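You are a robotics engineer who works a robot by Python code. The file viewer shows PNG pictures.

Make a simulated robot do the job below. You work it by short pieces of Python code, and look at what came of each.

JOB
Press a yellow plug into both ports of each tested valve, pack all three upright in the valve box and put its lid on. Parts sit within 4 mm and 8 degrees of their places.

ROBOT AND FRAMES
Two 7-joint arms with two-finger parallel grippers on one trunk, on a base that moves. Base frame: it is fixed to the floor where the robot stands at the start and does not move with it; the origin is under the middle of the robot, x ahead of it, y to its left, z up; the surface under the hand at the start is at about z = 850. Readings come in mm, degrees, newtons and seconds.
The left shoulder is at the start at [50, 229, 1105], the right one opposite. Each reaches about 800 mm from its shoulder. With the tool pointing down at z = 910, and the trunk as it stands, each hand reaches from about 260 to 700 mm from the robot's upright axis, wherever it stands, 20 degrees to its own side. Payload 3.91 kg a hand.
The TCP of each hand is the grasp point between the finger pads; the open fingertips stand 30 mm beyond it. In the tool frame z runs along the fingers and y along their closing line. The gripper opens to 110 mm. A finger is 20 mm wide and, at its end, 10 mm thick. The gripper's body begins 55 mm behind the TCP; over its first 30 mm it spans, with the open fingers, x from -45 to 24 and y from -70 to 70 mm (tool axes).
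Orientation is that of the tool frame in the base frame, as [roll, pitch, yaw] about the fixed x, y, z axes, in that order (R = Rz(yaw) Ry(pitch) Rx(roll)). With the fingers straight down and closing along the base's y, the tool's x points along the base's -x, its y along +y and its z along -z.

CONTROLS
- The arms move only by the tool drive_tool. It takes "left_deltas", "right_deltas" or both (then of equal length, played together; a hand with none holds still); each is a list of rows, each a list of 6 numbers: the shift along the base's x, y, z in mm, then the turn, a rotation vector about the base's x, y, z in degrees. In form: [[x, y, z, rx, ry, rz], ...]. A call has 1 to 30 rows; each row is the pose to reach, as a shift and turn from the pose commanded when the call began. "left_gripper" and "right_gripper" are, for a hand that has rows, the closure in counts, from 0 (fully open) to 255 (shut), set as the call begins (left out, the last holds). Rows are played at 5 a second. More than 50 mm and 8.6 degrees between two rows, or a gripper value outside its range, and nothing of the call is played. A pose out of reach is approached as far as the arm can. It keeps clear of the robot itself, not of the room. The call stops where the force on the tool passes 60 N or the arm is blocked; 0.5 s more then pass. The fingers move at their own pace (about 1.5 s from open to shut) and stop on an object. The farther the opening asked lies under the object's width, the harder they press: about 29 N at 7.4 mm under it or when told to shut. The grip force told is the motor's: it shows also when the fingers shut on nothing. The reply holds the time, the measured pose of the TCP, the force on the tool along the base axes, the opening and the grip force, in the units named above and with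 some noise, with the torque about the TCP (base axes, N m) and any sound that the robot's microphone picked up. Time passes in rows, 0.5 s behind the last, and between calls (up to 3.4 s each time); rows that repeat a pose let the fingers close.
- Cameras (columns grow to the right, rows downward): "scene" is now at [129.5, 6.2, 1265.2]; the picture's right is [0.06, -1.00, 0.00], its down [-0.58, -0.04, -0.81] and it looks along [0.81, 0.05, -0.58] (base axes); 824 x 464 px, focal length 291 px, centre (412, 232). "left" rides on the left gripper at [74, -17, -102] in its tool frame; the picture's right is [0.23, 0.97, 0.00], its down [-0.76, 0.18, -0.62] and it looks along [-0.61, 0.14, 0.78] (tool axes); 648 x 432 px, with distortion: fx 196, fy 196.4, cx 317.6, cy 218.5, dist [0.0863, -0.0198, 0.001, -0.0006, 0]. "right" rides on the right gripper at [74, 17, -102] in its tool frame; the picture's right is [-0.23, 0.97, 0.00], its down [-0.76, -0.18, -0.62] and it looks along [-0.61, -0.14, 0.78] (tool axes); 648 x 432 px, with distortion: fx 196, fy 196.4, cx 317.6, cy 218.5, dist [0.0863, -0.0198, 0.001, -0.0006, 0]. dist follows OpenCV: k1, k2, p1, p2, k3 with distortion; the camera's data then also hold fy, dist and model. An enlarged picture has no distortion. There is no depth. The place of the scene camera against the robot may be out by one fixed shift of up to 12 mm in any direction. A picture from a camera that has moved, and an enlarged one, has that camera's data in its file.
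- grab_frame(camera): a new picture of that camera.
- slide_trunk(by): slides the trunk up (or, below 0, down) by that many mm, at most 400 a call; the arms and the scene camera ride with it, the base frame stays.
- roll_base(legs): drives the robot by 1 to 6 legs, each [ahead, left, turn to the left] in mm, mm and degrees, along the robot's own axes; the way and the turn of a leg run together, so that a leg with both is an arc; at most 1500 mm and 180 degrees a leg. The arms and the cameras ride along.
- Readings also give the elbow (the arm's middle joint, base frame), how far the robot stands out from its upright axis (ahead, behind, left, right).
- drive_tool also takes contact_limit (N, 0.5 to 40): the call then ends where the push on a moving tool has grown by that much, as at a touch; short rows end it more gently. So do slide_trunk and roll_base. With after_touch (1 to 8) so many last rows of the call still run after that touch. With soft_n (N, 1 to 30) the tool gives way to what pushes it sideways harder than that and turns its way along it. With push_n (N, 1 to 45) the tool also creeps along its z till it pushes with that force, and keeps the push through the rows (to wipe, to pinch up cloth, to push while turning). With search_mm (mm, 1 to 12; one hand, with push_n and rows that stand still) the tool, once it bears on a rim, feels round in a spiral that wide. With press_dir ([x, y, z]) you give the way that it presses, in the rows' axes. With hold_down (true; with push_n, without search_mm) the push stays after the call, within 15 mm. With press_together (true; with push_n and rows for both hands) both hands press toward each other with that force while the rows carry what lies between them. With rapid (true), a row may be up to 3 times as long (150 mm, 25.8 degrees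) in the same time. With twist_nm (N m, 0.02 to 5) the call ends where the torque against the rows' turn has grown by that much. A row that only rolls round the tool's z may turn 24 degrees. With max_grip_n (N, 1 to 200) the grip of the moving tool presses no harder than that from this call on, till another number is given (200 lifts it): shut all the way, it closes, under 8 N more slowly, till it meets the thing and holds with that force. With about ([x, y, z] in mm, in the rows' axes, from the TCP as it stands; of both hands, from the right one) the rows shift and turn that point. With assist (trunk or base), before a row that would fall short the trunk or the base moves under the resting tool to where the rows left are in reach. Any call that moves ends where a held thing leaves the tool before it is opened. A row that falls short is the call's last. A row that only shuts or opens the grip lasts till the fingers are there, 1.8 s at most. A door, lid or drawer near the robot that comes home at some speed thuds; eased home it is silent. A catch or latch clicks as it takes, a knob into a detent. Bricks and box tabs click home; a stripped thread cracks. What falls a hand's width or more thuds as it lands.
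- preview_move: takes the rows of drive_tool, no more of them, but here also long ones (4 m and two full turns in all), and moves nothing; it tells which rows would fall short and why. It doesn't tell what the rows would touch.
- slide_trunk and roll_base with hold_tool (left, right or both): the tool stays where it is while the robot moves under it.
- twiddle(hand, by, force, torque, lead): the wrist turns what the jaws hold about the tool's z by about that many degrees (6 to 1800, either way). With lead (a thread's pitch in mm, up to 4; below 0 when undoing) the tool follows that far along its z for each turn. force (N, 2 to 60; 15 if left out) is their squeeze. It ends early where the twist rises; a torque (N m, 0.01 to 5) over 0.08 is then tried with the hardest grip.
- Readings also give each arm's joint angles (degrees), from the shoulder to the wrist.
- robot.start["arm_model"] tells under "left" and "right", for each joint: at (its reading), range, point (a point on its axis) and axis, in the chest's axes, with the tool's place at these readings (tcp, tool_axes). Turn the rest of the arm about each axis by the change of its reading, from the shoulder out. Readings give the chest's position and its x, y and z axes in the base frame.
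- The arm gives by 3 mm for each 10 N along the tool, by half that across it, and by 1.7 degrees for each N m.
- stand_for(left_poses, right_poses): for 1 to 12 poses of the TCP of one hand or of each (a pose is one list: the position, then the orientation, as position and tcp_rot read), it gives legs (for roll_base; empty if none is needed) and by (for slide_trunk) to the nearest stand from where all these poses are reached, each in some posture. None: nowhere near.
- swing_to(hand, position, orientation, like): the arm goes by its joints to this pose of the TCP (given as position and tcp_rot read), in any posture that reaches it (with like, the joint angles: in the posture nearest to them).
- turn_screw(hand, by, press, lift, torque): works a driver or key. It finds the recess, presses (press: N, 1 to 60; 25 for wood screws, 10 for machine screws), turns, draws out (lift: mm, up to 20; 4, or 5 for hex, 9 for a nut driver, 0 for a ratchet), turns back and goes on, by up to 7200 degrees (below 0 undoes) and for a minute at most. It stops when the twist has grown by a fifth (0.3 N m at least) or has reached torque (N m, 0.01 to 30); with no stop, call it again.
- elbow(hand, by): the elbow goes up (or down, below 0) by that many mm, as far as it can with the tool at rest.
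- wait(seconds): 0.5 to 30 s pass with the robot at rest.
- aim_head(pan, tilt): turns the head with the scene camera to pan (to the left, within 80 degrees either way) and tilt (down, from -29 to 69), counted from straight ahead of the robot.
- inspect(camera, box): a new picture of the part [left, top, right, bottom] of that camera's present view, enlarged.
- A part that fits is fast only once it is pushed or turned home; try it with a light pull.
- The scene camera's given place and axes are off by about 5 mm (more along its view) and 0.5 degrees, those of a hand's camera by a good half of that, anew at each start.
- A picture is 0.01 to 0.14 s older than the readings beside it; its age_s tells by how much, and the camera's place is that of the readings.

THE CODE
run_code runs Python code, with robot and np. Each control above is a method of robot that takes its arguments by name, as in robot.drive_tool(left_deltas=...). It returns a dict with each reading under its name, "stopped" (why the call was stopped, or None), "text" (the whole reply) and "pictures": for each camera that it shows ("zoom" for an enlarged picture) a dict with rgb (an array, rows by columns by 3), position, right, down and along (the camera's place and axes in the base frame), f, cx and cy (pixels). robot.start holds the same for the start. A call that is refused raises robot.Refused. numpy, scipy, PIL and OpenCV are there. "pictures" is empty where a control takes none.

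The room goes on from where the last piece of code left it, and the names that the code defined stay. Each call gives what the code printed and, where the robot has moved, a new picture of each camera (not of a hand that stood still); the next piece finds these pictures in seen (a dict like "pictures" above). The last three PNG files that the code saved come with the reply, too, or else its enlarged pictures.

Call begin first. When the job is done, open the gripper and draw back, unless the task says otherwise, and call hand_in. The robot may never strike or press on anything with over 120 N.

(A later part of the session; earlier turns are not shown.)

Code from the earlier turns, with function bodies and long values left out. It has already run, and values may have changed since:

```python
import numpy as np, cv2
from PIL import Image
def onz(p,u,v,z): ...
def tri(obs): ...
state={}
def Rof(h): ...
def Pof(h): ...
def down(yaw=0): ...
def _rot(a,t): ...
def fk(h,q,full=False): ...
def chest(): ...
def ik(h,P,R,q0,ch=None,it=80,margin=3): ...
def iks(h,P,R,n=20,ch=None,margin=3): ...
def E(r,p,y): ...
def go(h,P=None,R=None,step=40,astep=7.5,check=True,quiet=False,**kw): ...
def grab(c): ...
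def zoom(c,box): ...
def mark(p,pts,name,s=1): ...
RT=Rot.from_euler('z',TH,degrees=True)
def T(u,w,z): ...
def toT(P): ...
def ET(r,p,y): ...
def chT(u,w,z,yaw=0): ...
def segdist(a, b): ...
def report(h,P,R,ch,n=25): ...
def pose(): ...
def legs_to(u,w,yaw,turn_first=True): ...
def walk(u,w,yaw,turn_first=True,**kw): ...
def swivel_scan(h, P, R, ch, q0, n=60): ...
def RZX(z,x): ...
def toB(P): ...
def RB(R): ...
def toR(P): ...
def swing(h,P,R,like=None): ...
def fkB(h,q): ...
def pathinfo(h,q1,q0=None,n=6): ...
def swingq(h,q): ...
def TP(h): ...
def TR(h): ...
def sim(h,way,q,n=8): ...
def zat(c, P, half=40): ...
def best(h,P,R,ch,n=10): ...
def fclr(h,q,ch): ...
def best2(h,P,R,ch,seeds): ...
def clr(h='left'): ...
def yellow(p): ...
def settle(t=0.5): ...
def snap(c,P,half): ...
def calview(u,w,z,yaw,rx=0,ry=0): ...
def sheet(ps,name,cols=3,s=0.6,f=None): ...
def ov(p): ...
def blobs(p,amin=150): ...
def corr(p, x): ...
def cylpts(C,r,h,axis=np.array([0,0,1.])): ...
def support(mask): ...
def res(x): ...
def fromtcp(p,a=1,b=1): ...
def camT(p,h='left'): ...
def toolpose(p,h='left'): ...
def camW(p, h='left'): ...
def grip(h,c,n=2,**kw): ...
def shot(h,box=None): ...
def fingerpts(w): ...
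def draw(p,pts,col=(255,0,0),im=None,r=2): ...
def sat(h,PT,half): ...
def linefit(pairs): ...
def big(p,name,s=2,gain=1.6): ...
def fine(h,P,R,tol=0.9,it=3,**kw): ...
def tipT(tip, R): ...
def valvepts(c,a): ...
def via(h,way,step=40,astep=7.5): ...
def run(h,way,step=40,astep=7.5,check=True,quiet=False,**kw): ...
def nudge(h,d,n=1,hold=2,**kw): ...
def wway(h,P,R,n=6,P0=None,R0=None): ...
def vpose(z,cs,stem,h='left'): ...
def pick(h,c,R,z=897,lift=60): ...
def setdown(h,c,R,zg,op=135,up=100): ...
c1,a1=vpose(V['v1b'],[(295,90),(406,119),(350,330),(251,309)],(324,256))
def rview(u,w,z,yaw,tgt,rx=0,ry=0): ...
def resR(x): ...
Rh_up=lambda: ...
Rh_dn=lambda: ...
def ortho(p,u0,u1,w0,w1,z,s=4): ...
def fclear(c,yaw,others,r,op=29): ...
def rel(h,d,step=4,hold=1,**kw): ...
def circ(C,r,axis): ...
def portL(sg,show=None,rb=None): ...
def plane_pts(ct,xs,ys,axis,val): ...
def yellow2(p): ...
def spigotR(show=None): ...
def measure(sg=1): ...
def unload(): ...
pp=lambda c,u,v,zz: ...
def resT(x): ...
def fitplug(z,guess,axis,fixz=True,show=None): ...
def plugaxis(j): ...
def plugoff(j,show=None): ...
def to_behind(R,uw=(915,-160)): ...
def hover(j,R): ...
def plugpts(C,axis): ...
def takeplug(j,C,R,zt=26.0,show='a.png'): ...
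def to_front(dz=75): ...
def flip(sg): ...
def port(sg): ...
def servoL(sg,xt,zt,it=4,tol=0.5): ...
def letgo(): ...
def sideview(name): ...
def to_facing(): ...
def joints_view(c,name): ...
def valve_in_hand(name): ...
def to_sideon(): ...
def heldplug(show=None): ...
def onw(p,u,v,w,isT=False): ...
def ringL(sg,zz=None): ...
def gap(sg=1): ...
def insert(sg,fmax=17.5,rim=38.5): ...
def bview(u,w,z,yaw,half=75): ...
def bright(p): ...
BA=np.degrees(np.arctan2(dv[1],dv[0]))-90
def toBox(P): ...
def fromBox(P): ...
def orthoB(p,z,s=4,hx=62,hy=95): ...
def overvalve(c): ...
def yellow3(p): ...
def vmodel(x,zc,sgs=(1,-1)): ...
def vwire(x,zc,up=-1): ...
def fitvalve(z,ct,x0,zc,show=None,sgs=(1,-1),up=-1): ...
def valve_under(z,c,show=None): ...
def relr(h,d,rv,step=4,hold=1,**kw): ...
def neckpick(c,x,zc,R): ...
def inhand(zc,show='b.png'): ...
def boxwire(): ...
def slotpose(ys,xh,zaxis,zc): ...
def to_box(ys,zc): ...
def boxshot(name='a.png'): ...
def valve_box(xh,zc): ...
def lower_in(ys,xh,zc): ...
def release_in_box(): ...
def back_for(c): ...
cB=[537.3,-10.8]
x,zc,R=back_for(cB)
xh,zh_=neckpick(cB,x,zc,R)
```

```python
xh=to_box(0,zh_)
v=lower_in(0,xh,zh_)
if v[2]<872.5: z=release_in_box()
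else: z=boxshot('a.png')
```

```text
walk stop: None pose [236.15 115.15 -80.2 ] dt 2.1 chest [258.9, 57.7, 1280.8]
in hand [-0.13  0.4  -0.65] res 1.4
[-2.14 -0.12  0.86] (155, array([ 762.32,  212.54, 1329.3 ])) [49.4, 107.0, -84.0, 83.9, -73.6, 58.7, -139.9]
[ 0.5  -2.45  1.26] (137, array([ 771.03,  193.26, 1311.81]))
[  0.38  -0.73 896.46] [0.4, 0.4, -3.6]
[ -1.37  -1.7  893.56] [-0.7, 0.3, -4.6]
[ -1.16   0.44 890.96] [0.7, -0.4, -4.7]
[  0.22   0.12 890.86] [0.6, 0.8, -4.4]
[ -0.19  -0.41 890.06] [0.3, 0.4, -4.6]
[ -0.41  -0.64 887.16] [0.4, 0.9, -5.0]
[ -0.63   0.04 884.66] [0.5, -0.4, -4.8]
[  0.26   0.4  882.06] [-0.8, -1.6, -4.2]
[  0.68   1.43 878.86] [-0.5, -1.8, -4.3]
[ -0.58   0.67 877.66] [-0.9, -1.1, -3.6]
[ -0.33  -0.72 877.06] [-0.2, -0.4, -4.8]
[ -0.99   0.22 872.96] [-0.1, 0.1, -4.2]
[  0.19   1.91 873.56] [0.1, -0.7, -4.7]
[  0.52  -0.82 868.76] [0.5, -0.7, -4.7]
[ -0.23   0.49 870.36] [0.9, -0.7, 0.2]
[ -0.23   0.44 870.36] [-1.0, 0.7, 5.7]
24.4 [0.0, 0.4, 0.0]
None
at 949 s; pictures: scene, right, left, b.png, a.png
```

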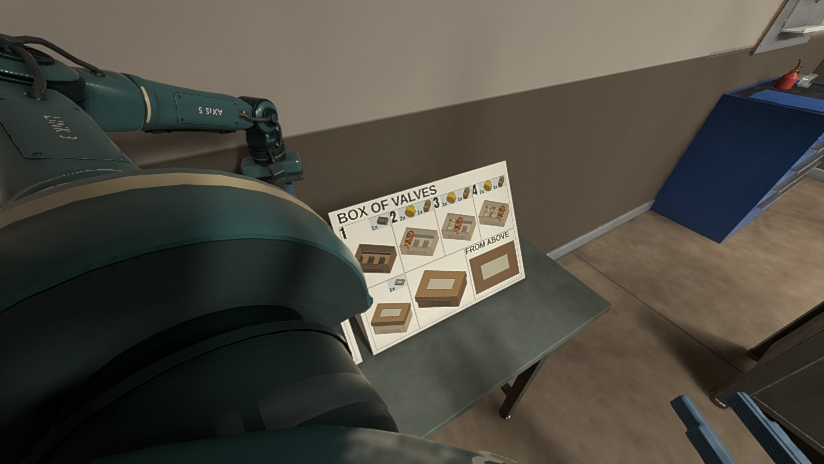

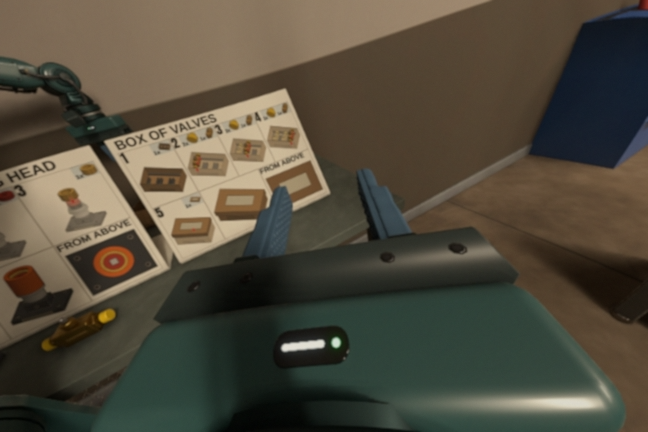

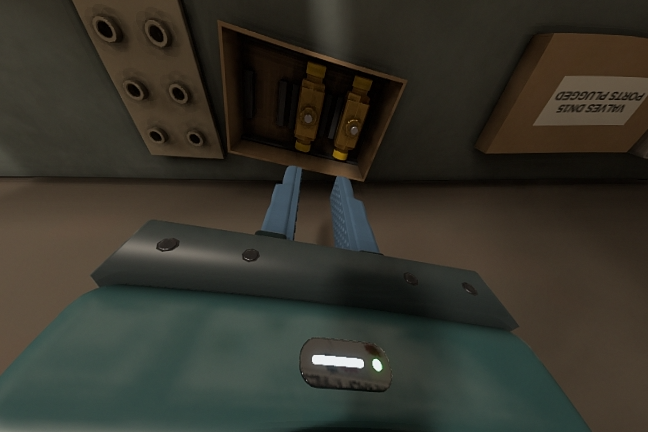

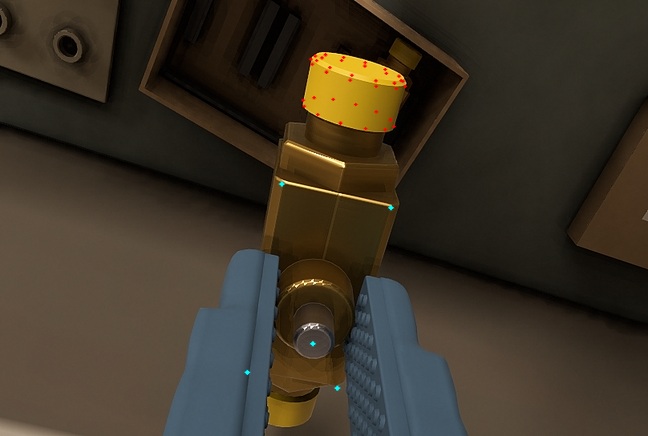

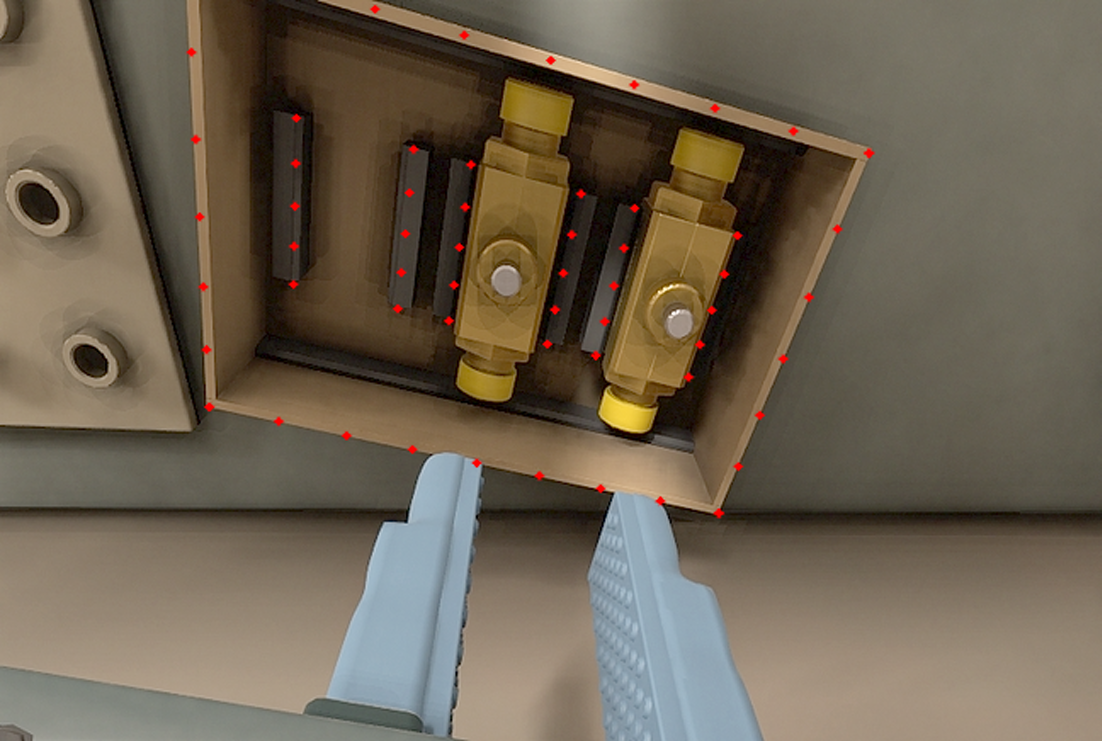

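```python
cC=[538,124.5]
x,zc,R=back_for(cC)
xh,zh_=neckpick(cC,x,zc,R)
```

```text
walk stop: None pose [113.51 299.62 -80.  ] dt 2.0 chest [178.5, 268.0, 1281.6]
left stop: None T [541.76 123.18 974.8 ] [-180.     0.2  -89.8] F [-0.3, -0.2, -0.4] w 34.6 q [6.4, 104.4, -42.9, 131.6, -103.8, 53.8, 30.0]
[ 646.13  337.98 1345.7 ]
valve in tool [-1.68  3.83  0.51] z 107.3 res 0.9 expected [ -0.9    3.51 107.32]
valve in tool [ 1.3  -2.88 -0.12] z 60.4 res 0.9 expected [ 2.01 -2.42 60.35]
None [538.17 125.19 917.7 ] [0.4, 0.2, -0.2]
valve in tool [-0.13  0.77 -0.06] z 50.2 res 0.9 expected [ 0.62 -0.19 50.2 ]
valve in tool [-0.68  0.15 -0.09] z 47.6 res 1.1 expected [-0.21 -1.29 47.58]
18.7 25.3 [0.6, 0.2, -0.1]
lifted [-0.4, -0.3, -5.0] 18.7
in hand [-0.7   1.49 -1.48] 47.57985188650943 5.417161556740733
at 972 s; pictures: scene, right, left, a.png, b.png
```

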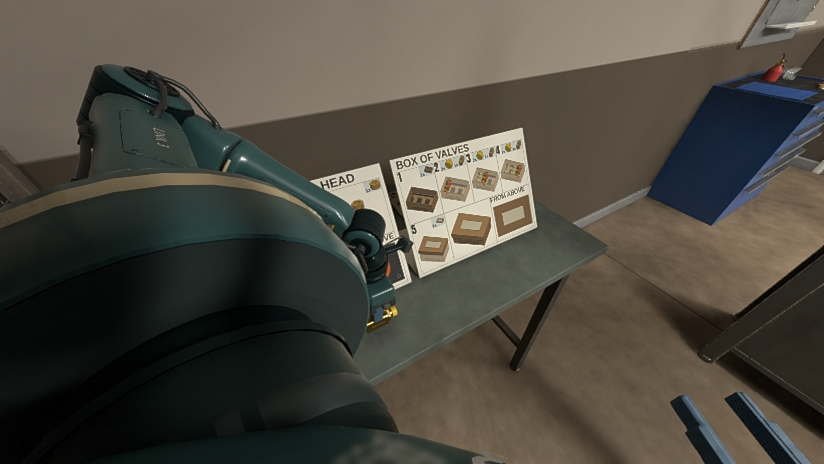

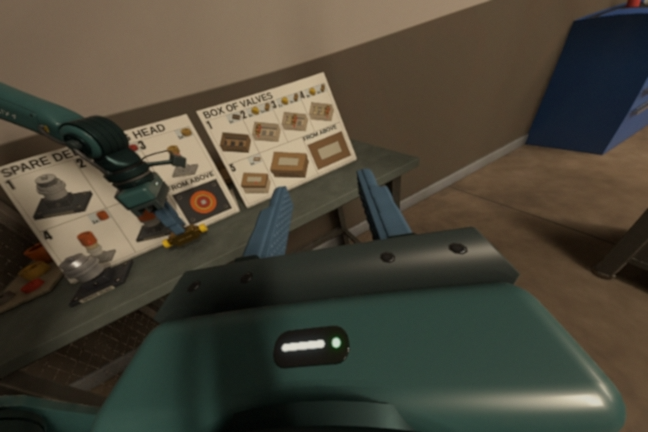

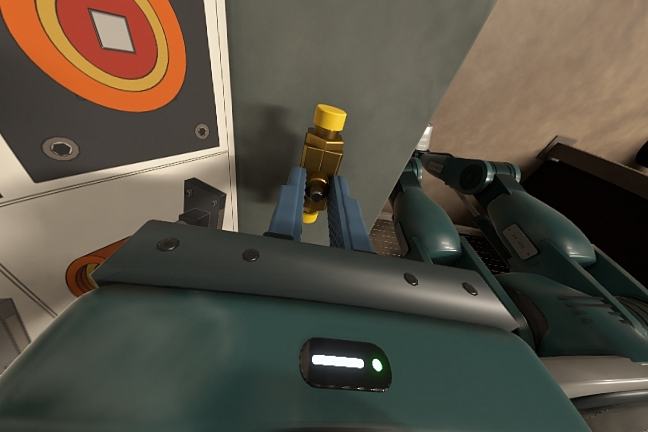

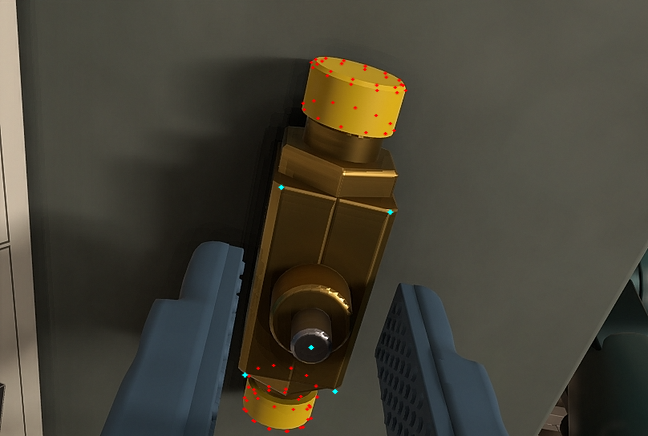

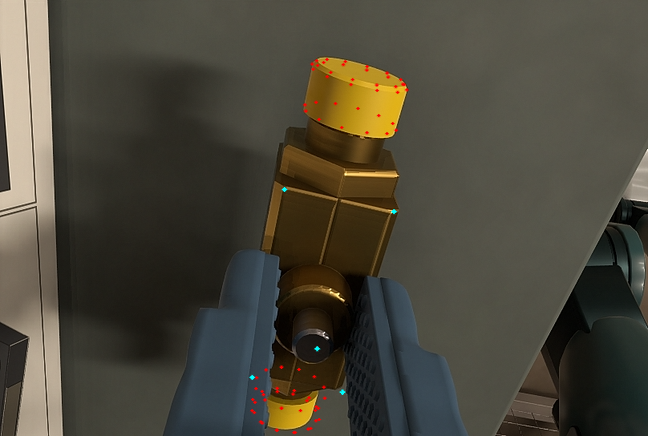

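```python
xh=to_box(-54.2,zh_)
v=lower_in(-54.2,xh,zh_)
if v[2]<872.5: z=release_in_box()
else: z=boxshot('a.png')
```

```text
walk stop: None pose [240.04  58.65 -80.2 ] dt 2.3 chest [248.2, -0.3, 1280.9]
in hand [-1.    0.4  -0.06] res 1.5
[-0.92  0.62 -0.28] (149, array([ 759.37,  164.75, 1328.37])) [54.8, 109.1, -88.7, 87.4, -75.5, 58.7, -137.6]
[ 1.91  0.39 -0.68] (132, array([ 768.41,  145.96, 1314.52]))
[ -0.59 -55.03 896.12] [0.7, 0.1, -4.6]
[  0.32 -53.25 895.22] [0.0, 0.2, -4.7]
[ -1.03 -53.91 890.72] [-0.1, 0.0, -3.6]
[ -0.94 -54.53 890.32] [0.4, 0.0, -4.7]
[  1.33 -55.09 888.62] [-0.1, 0.5, -4.5]
[ -1.24 -52.79 885.72] [-0.6, -0.1, -4.1]
[  1.12 -53.52 884.42] [0.7, -0.5, -3.2]
[ -1.47 -53.45 882.52] [-0.1, 0.0, -4.6]
[ -0.81 -54.58 880.12] [0.1, -0.1, -5.1]
[  1.78 -54.87 877.12] [-0.2, 0.9, -4.3]
[  0.13 -54.01 876.62] [-0.2, -0.9, -3.5]
[ -0.31 -54.   873.42] [0.5, -0.1, -4.6]
[ -0.87 -55.83 871.02] [-0.2, 0.4, -4.4]
[ -0.46 -55.3  870.52] [-0.3, 0.1, -3.1]
[ -0.6  -55.66 870.22] [0.4, 0.8, -0.6]
[ -0.47 -55.65 870.22] [-1.0, -0.9, 3.0]
24.3 [-0.7, 0.3, 1.0]
None
at 1008 s; pictures: scene, right, left, b.png, a.png
```

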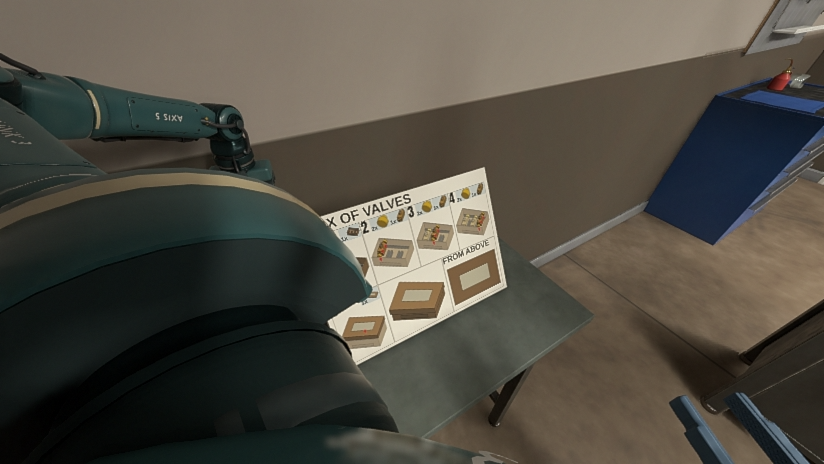

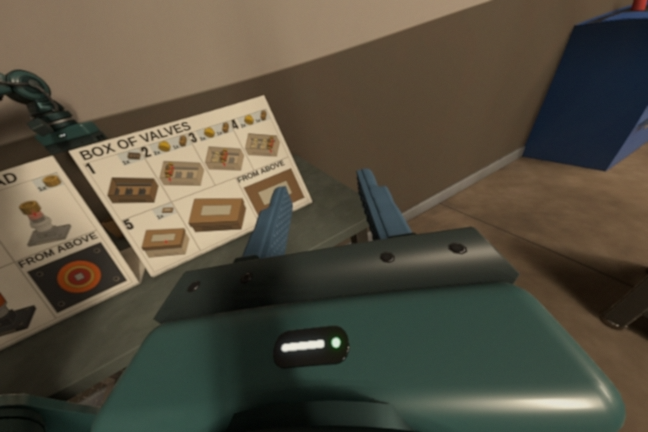

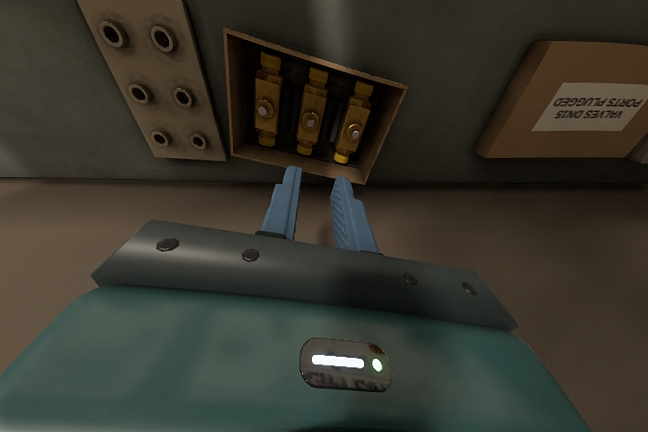

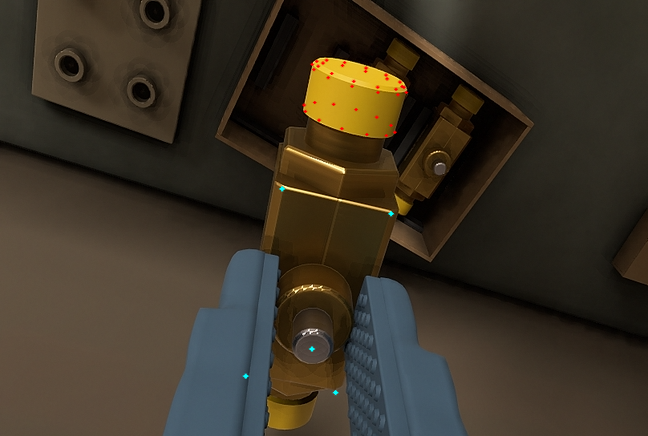

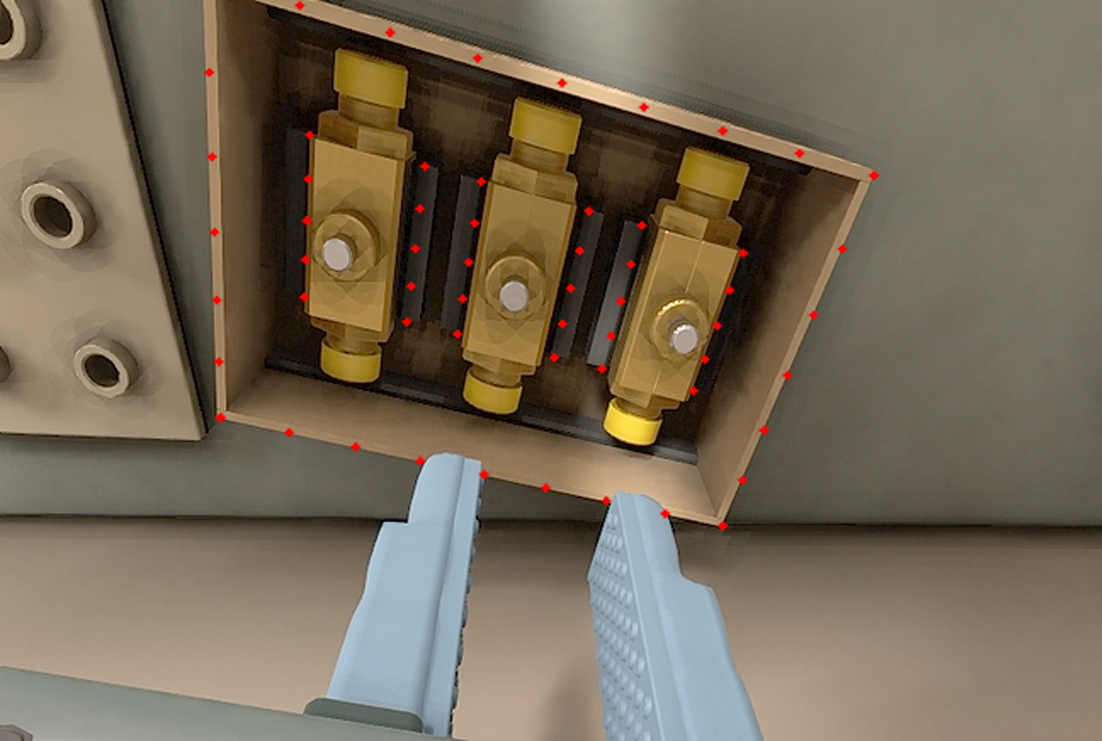

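```python
zb=shot('left',[200,15,430,190]);wb=camW(zb)
Image.fromarray(np.hstack([orthoB(wb,886.3),orthoB(wb,912.5)])).save('a.png')
wbx=dict(wb);Rb=E(0,0,-BA)
wbx['position']=toBox(wb['position'])
for k in('right','down','along'): wbx[k]=Rb.apply(wb[k])
for ys in(54.2,0,-54.2):
    try: print(ys,fitvalve(zb,wbx,[0,ys,0],870.1))
    except Exception as e: print(ys,e)
p=TP('left');run('left',[(T(925,p[1],1250),ET(180,0,200))],step=35,quiet=True)
walk(243,325,-80)
LV=[]
def lview(u,w,z,yaw,half=80):
    run('left',[(T(u,w,z),ET(180,0,yaw))],quiet=True);LV.append(sat('left',[926,348,870],half));print(clr(),state['left_joint angles'])
run('left',[(T(925,340,1250),ET(180,0,180))],quiet=True)
lview(925,345,1080,180);lview(925,330,1070,270);lview(915,345,1080,0);lview(925,370,1070,80)
sheet(LV,'b.png',cols=2,s=1,f=bright)
```

```text
54.2 (array([ 0.56, 51.25,  2.55]), np.float64(5.9053354288448565))
0 (array([ 0.46, -0.72, -4.29]), np.float64(5.42490197914404))
-54.2 (array([  1.27, -52.09,  -3.56]), np.float64(5.921081077370109))
walk stop: None pose [250.24 326.93 -80.7 ] dt 1.7 chest [317.0, 260.6, 1281.8]
(200, array([ 700.7 ,  515.29, 1368.87])) [62.2, 129.6, -88.5, 92.2, -72.3, 69.8, -139.6]
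(201, array([ 707.55,  491.3 , 1398.49])) [50.2, 128.7, -86.4, 93.9, -64.9, 61.7, -50.1]
(206, array([ 700.81,  464.91, 1441.17])) [35.7, 132.5, -85.5, 96.0, -52.3, 52.9, 32.8]
(208, array([ 710.68,  414.95, 1464.61])) [18.8, 132.0, -88.2, 92.5, -30.1, 44.0, 94.8]
at 1025 s; pictures: scene, right, left, a.png, b.png
```

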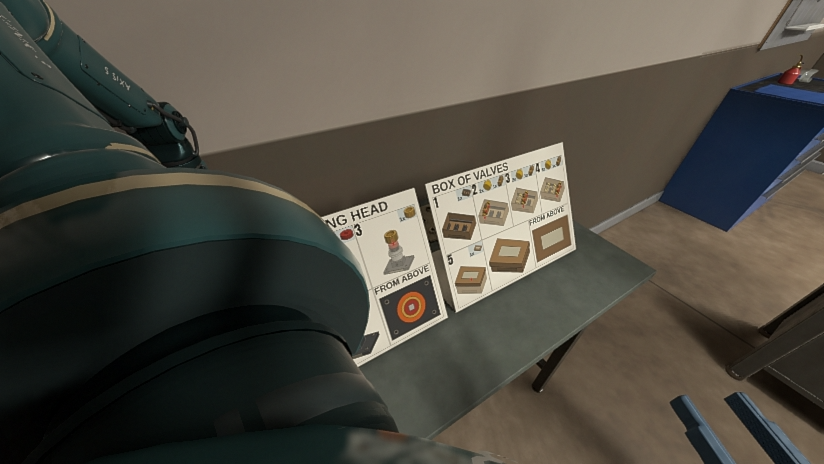

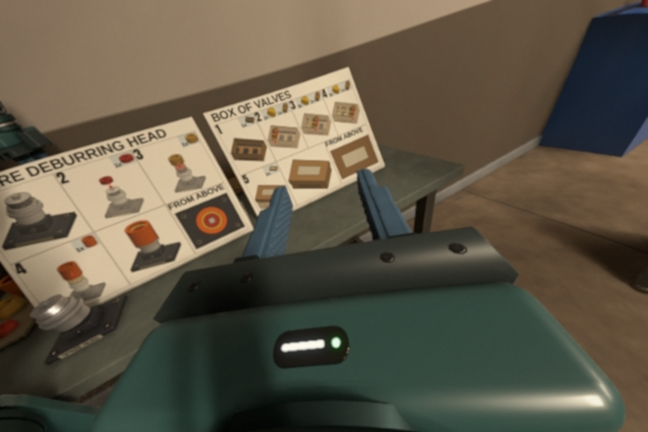

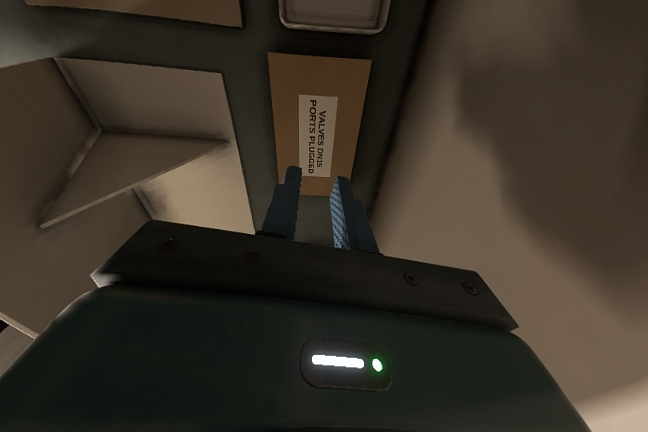

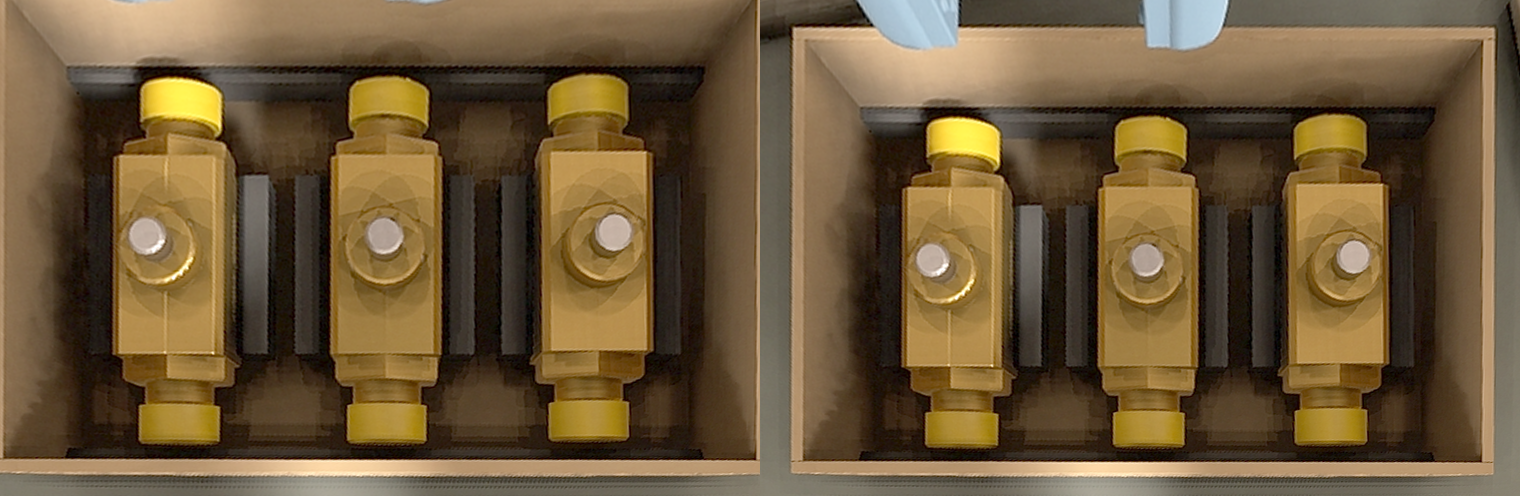

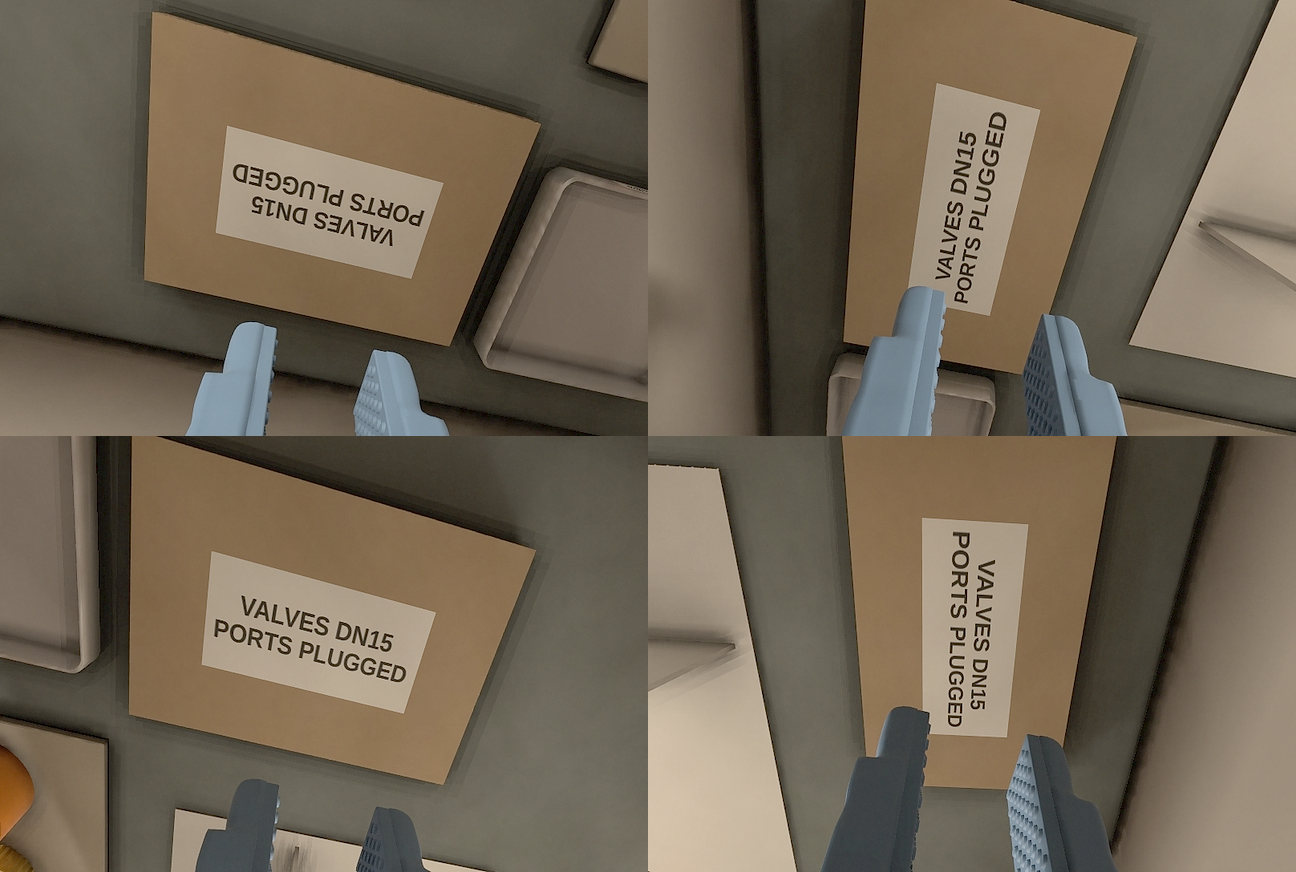

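```python
L=[camW(p) for p in LV]
lab_=[tri([(L[0],227,126),(L[1],1040-648,110),(L[2],405,713-436)]),tri([(L[0],443,183),(L[1],990-648,316),(L[2],202,664-436),(L[3],922-648,518-436)]),tri([(L[0],412,278),(L[2],212,551-436),(L[3],1028-648,525-436)]),tri([(L[0],216,233),(L[1],937-648,84),(L[2],436,612-436),(L[3],1007-648,737-436)])]
for x in lab_:print(x)
zl_=np.mean([x[0][2] for x in lab_]);LC=np.mean([x[0] for x in lab_],0);print('label centre',LC)
for i,uvs in[(0,[(152,14),(539,125),(449,346),(144,280)]),(2,[(444,784-436),(129,714-436),(536,550-436)]),(1,[(1137-648,37),(844-648,342)])]:
    Q=np.array([onz(L[i],*uv,zl_) for uv in uvs]);print(i,Q,[round(float(np.linalg.norm(Q[k]-Q[k-1])),1) for k in range(len(Q))])
print('tray',tri([(L[0],478,360),(L[1],832-648,365)]),[onz(L[0],*uv,z) for z in(875,) for uv in[(553,172),(477,350)]],[onz(L[2],*uv,875) for uv in[(97,10),(98,215)]])
print('parts board',onz(L[0],588,64,860),onz(L[2],108,738-436,860))
g=shot('left');gw=camW(g);print('tray near edge',onz(gw,285,28,875),onz(gw,380,34,875),'lid end',onz(gw,268,53,zl_),onz(gw,371,60,zl_))
```

```text
(array([901.72, 295.56, 878.24]), [0.6, 0.5, 1.0])
(array([901.33, 405.11, 877.51]), [0.6, 0.7, 0.7, 0.3])
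(array([951.02, 405.24, 877.97]), [1.1, 0.7, 0.4])
(array([951.23, 296.1 , 878.03]), [0.4, 0.7, 0.7, 0.3])
label centre [926.33 350.5  877.94]
0 [[867.99 259.64 877.94]
 [867.27 441.24 877.94]
 [984.69 441.84 877.94]
 [985.54 260.03 877.94]] [117.5, 181.6, 117.4, 181.8]
2 [[868.41 259.09 877.94]
 [867.59 440.75 877.94]
 [985.72 259.45 877.94]] [117.3, 181.7, 216.4]
1 [[867.19 259.38 877.94]
 [984.22 441.11 877.94]] [216.2, 216.2]
tray (array([992.79, 466.25, 868.71]), [0.8, 0.8]) [array([884.28, 458.79, 875.  ]), array([984.52, 460.81, 875.  ])] [array([976.64, 456.06, 875.  ]), array([895.19, 457.37, 875.  ])]
parts board [839.66 458.94 860.  ] [843.67 457.34 860.  ]
tray near edge [887.97 461.47 875.  ] [989.95 462.19 875.  ] lid end [868.2  440.8  877.94] [984.69 441.25 877.94]
at 1025 s; pictures: scene
```

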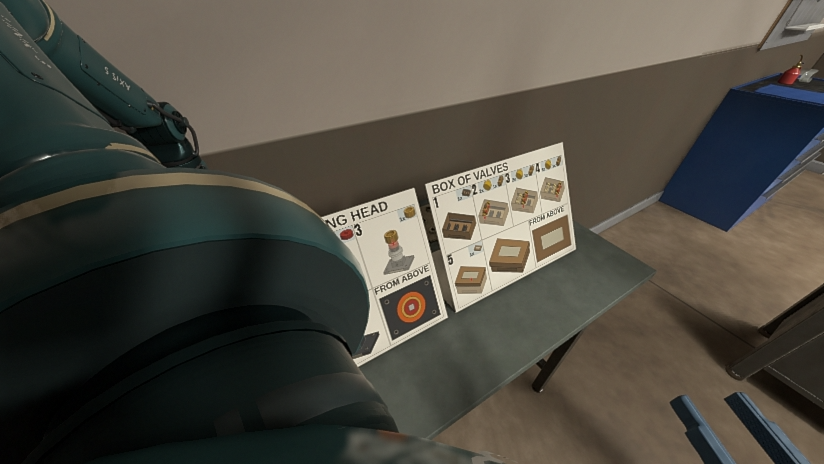

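```python
run('left',[(T(925,345,1080),ET(180,0,0))],quiet=True);run('left',[(T(925,345,1080),ET(180,0,270))],quiet=True)
Rd=RT*E(-10,0,0)*E(180,0,180)
def hook(tip): return T(*tip)-Rd.apply([0,55,30])
run('left',[(T(925,370,1040),ET(180,0,180)),(hook([926.4,443.5,930]),Rd)],left_gripper=0);print(clr(),toT(state['left_elbow']))
run('left',[(hook([926.4,443.5,886]),Rd)],step=8,contact_limit=4);print(fine('left',hook([926.4,443.5,886]),Rd),clr(),toT(state['left_elbow']))
z=shot('left',[330,130,460,230]);w=camW(z)
im=draw(w,[[u,441.3,878] for u in range(870,990,10)],im=bright(z));im=draw(w,[[u,443.5,zz] for u in(916.4,936.4) for zz in(886,878,870)],(0,255,0),im);Image.fromarray(im).save('a.png')
```

```text
left stop: None T [925.59 392.93 966.2 ] [-170.2   -0.1  179.9] F [0.6, -0.5, -0.5] w 109.8 q [79.3, 130.5, -114.3, 84.6, -68.0, 54.3, -155.7]
(114, array([ 693.88,  537.04, 1306.44])) [ 690.57  538.98 1304.9 ]
left stop: None T [926.88 398.6  927.1 ] [-169.8    0.3  180. ] F [-0.7, 0.3, 0.7] w 109.8 q [84.2, 127.9, -122.6, 80.7, -67.4, 49.7, -158.2]
[ 1.65  0.53 -0.09] (92, array([ 705.09,  527.21, 1285.83])) [ 704.23  528.64 1284.5 ]
at 1039 s; pictures: scene, right, left, a.png
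```

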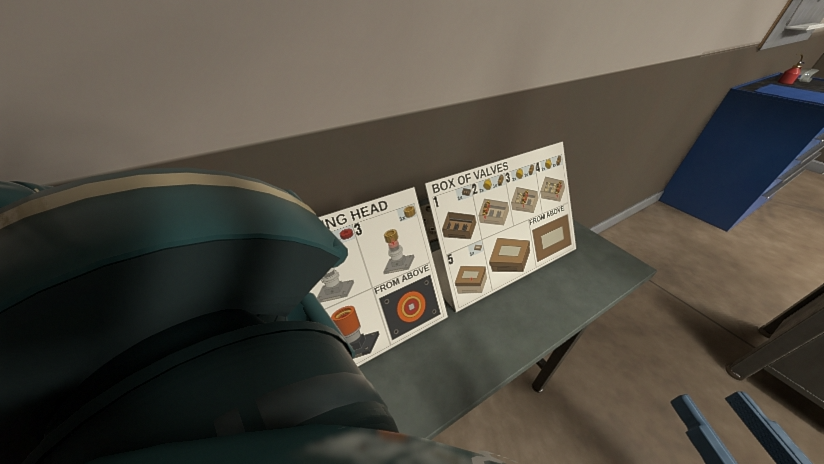

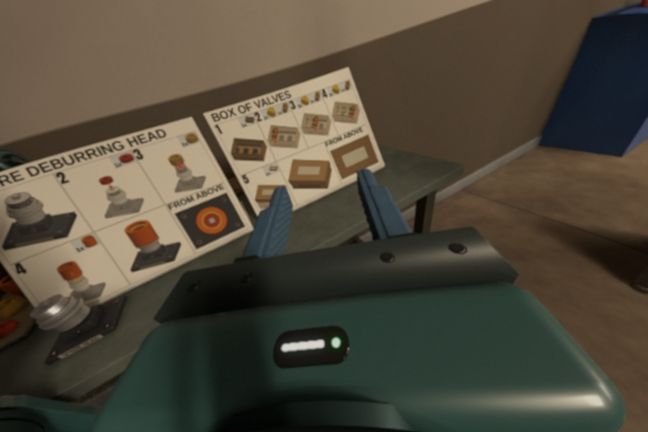

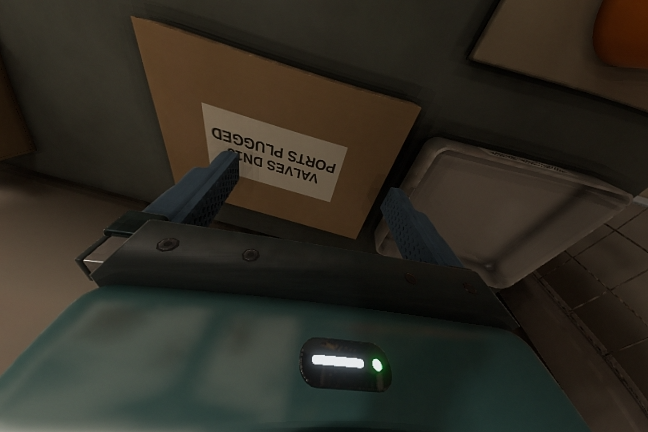

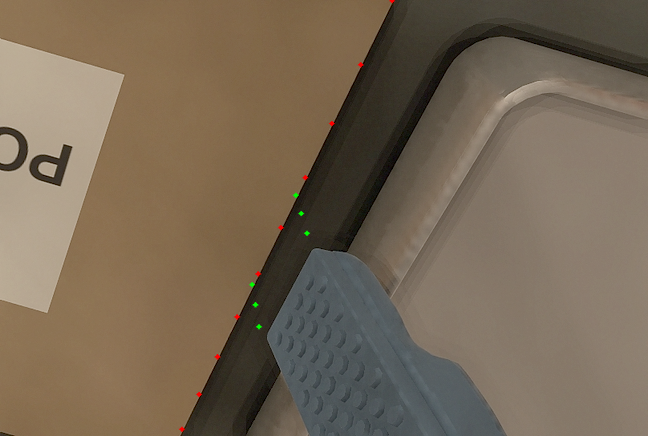

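```python
r=run('left',[(hook([926.4,443.5,870.5]),Rd)],step=2,contact_limit=3);print(clr())
assert not r['stopped']
r=run('left',[(hook([926.4,420,870.5]),Rd)],step=3,contact_limit=5);print(clr())
z=shot('left');w=camW(z);Image.fromarray(cv2.resize(draw(w,[[u,ww,878] for u in(867.7,985) for ww in(420,420-181.7)],im=bright(z)),None,fx=1.6,fy=1.6)).save('a.png')
```

```text
left stop: None T [925.16 393.44 907.8 ] [-170.     0.3 -179.9] F [0.3, 0.2, 0.8] w 109.8 q [86.7, 126.3, -126.9, 79.2, -67.0, 47.2, -158.6]
(82, array([ 707.8 ,  524.52, 1277.6 ]))
left stop: None T [926.21 372.38 910.4 ] [-170.    -0.1  179.9] F [-0.3, 0.1, 0.3] w 109.8 q [86.7, 124.5, -125.7, 80.1, -68.4, 48.0, -155.1]
(87, array([ 714.36,  517.03, 1277.35]))
at 1043 s; pictures: scene, left, a.png
```

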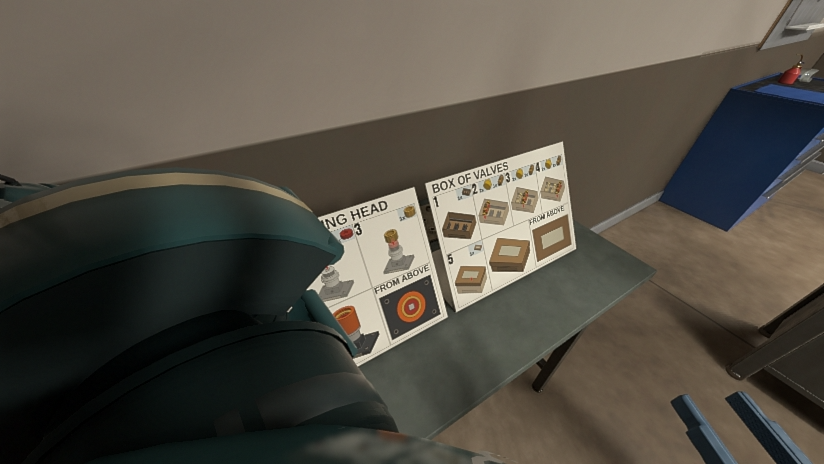

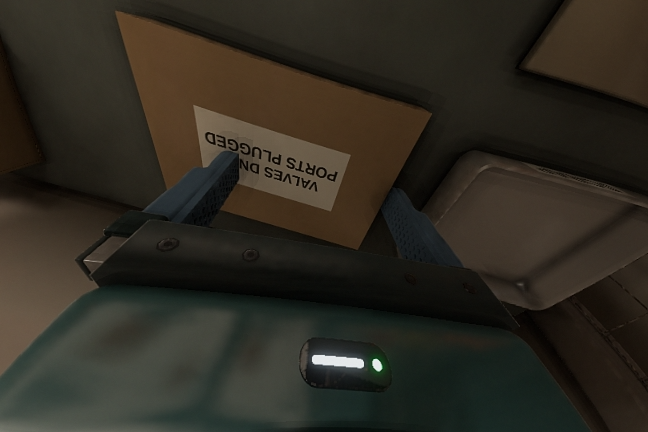

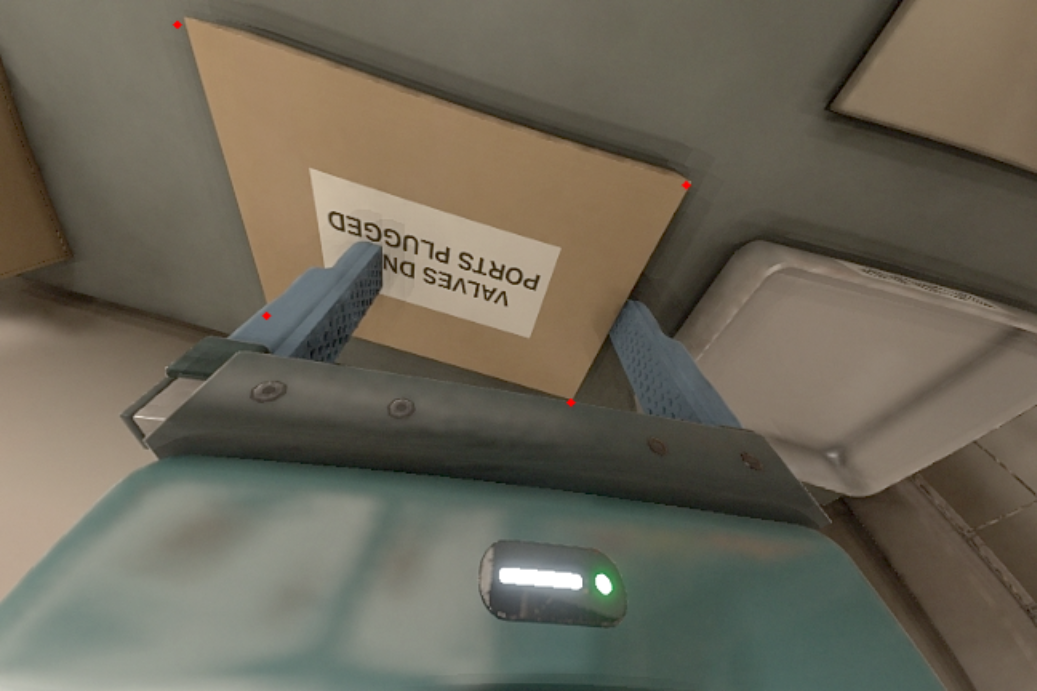

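```python
import inspect as _i
print(pose(), TP('left'), TP('right'))
```

```text
[250.07 326.78 -80.7 ] [926.33 372.31 910.3 ] [ 250.03  -76.78 1078.6 ]
at 1043 s; pictures: none, as the robot has not moved
```

```python
print(robot.preview_move(left_deltas=via('left',[(hook([926.4,346,870.5]),Rd)],20))['text'])
r=run('left',[(hook([926.4,385,870.5]),Rd)],step=3,contact_limit=5)
print(clr('left'))
```

```text
every row is in reach
left stop: None T [925.55 335.66 911.9 ] [-170.    -0.1  179.9] F [-0.1, 0.0, -0.5] w 109.8 q [85.2, 120.5, -124.9, 81.9, -69.4, 46.2, -149.1]
(93, array([ 728.13,  499.98, 1280.24]))
at 1046 s; pictures: scene, right, left
```

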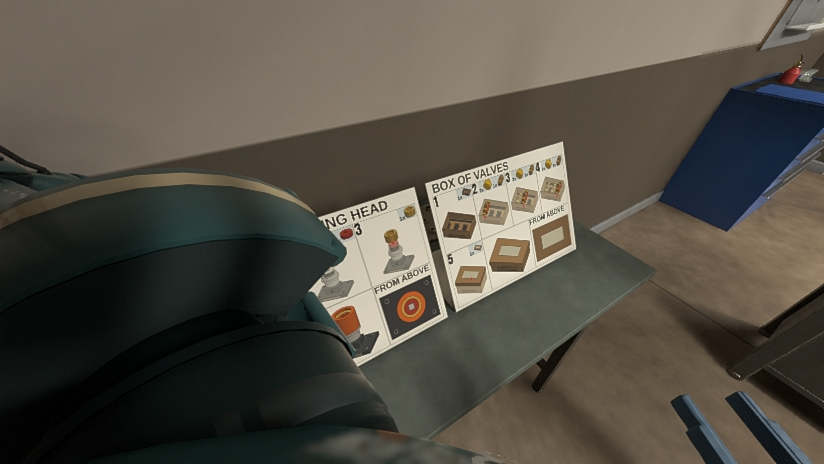

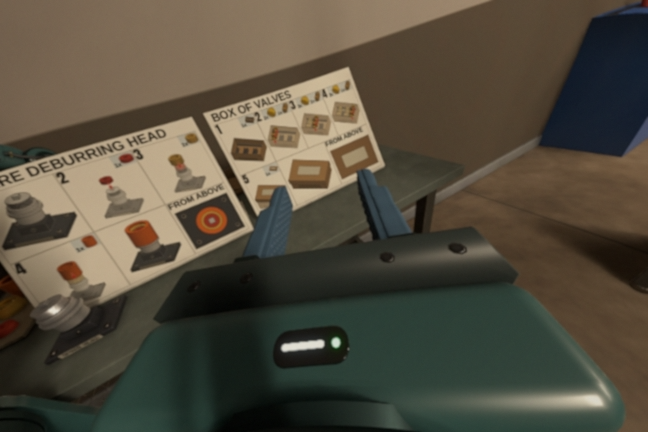

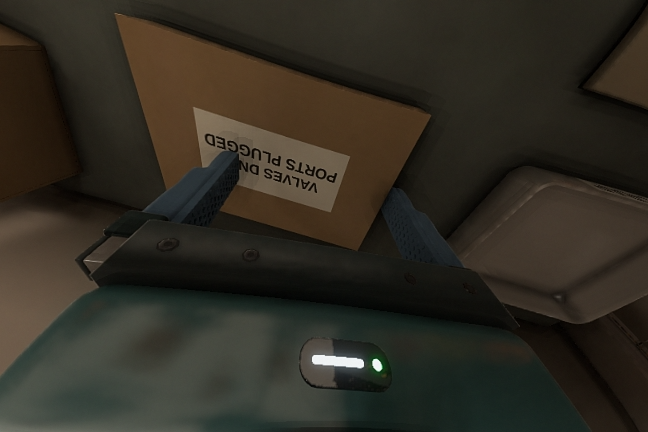

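```python
r=run('left',[(hook([926.4,346,870.5]),Rd)],step=3,contact_limit=5)
print(clr('left'))
r=run('left',[(hook([926.4,354,872]),Rd),(hook([922,354,920]),Rd)],step=12)
print(clr('left'))
z=shot('left');w=camW(z)
im=ortho(dict(w,rgb=bright(z)),830,1030,120,420,878,s=3);Image.fromarray(im).save('a.png')
```

```text
left stop: None T [927.75 298.21 907.5 ] [-170.1   -0.1  179.9] F [-0.1, 0.0, 0.4] w 109.8 q [84.3, 115.3, -124.5, 81.9, -69.8, 44.9, -143.8]
(99, array([ 743.91,  476.83, 1280.06]))
left stop: None T [922.15 305.07 959.1 ] [-170.     0.   179.9] F [0.1, 0.2, -0.4] w 109.8 q [78.7, 121.9, -111.8, 88.7, -73.2, 52.3, -140.9]
(116, array([ 724.52,  504.62, 1299.32]))
at 1052 s; pictures: scene, right, left, a.png
```

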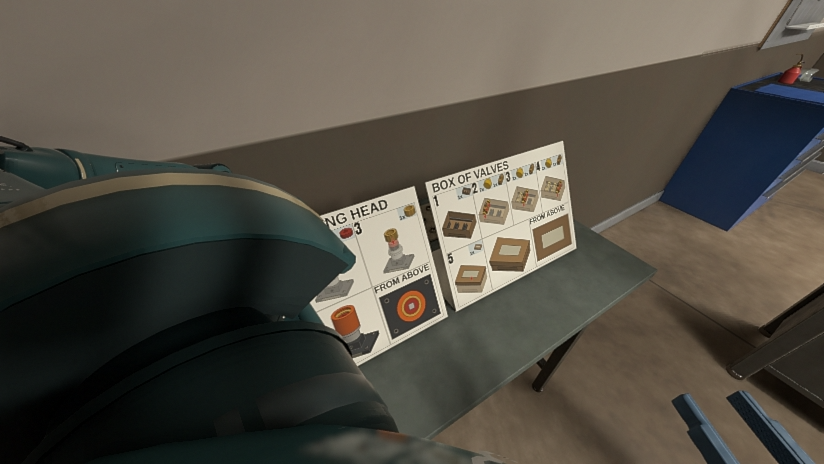

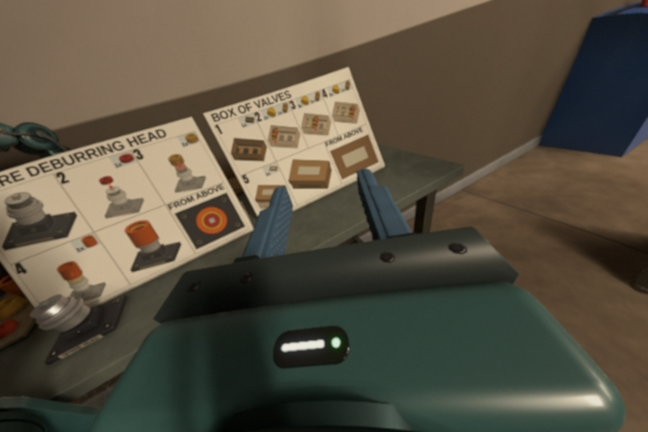

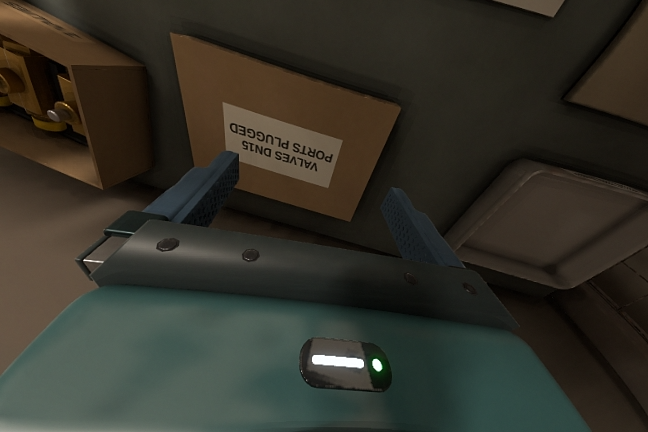

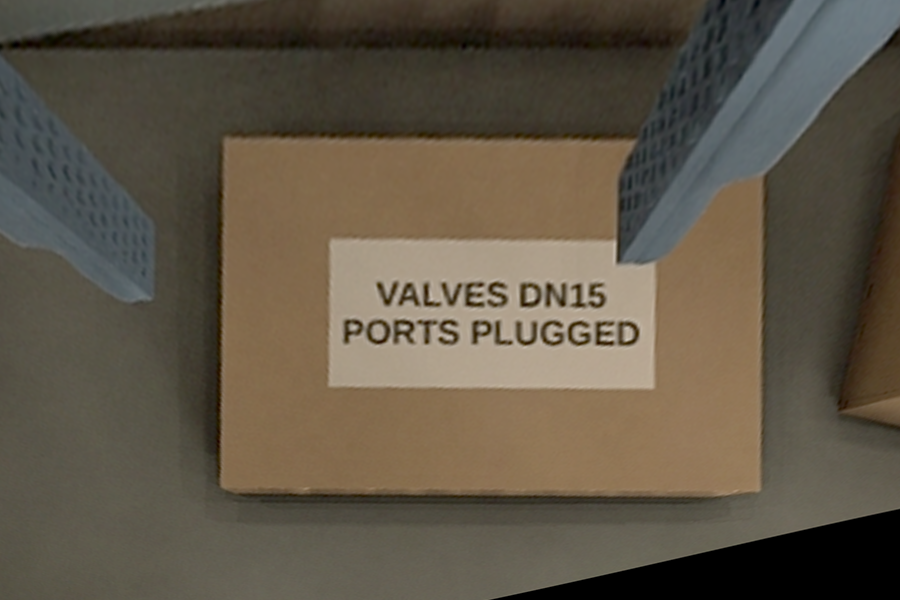

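```python
LID=np.array([925.2,255.8])
r=run('left',[(T(915,310,1050),ET(180,0,180)),(T(880,330,1240),ET(180,0,180))])
print(clr('left'))
r=run('left',[(T(800,400,1250),ET(180,0,180))])
c1=shot('left')
Image.fromarray(bright(c1)).save('a.png')
```

```text
left stop: None T [ 881.13  328.26 1238.2 ] [-179.9    0.  -179.6] F [0.4, 0.9, -0.3] w 109.8 q [60.7, 138.3, -60.7, 98.1, -67.4, 94.9, -132.5]
(285, array([ 664.77,  535.06, 1393.56]))
Traceback (most recent call last):
  File "code136", line 4, in <module>
    r=run('left',[(T(800,400,1250),ET(180,0,180))])
  File "code58", line 6, in run
    if 'every row' not in pv: raise RuntimeError('NOT MOVED '+pv)
                              ^^^^^^^^^^^^^^^^^^^^^^^^^^^^^^^^^^^
RuntimeError: NOT MOVED left hand would fall short: row 3 (row 3: joint 2, 6 at its end (1 is at the shoulder); short by 10.0 mm and 0.0 degrees; another posture of the arm reaches the last pose; with assist the robot looks for a place from which the rows are in reach)
at 1054 s; pictures: scene, right, left
```

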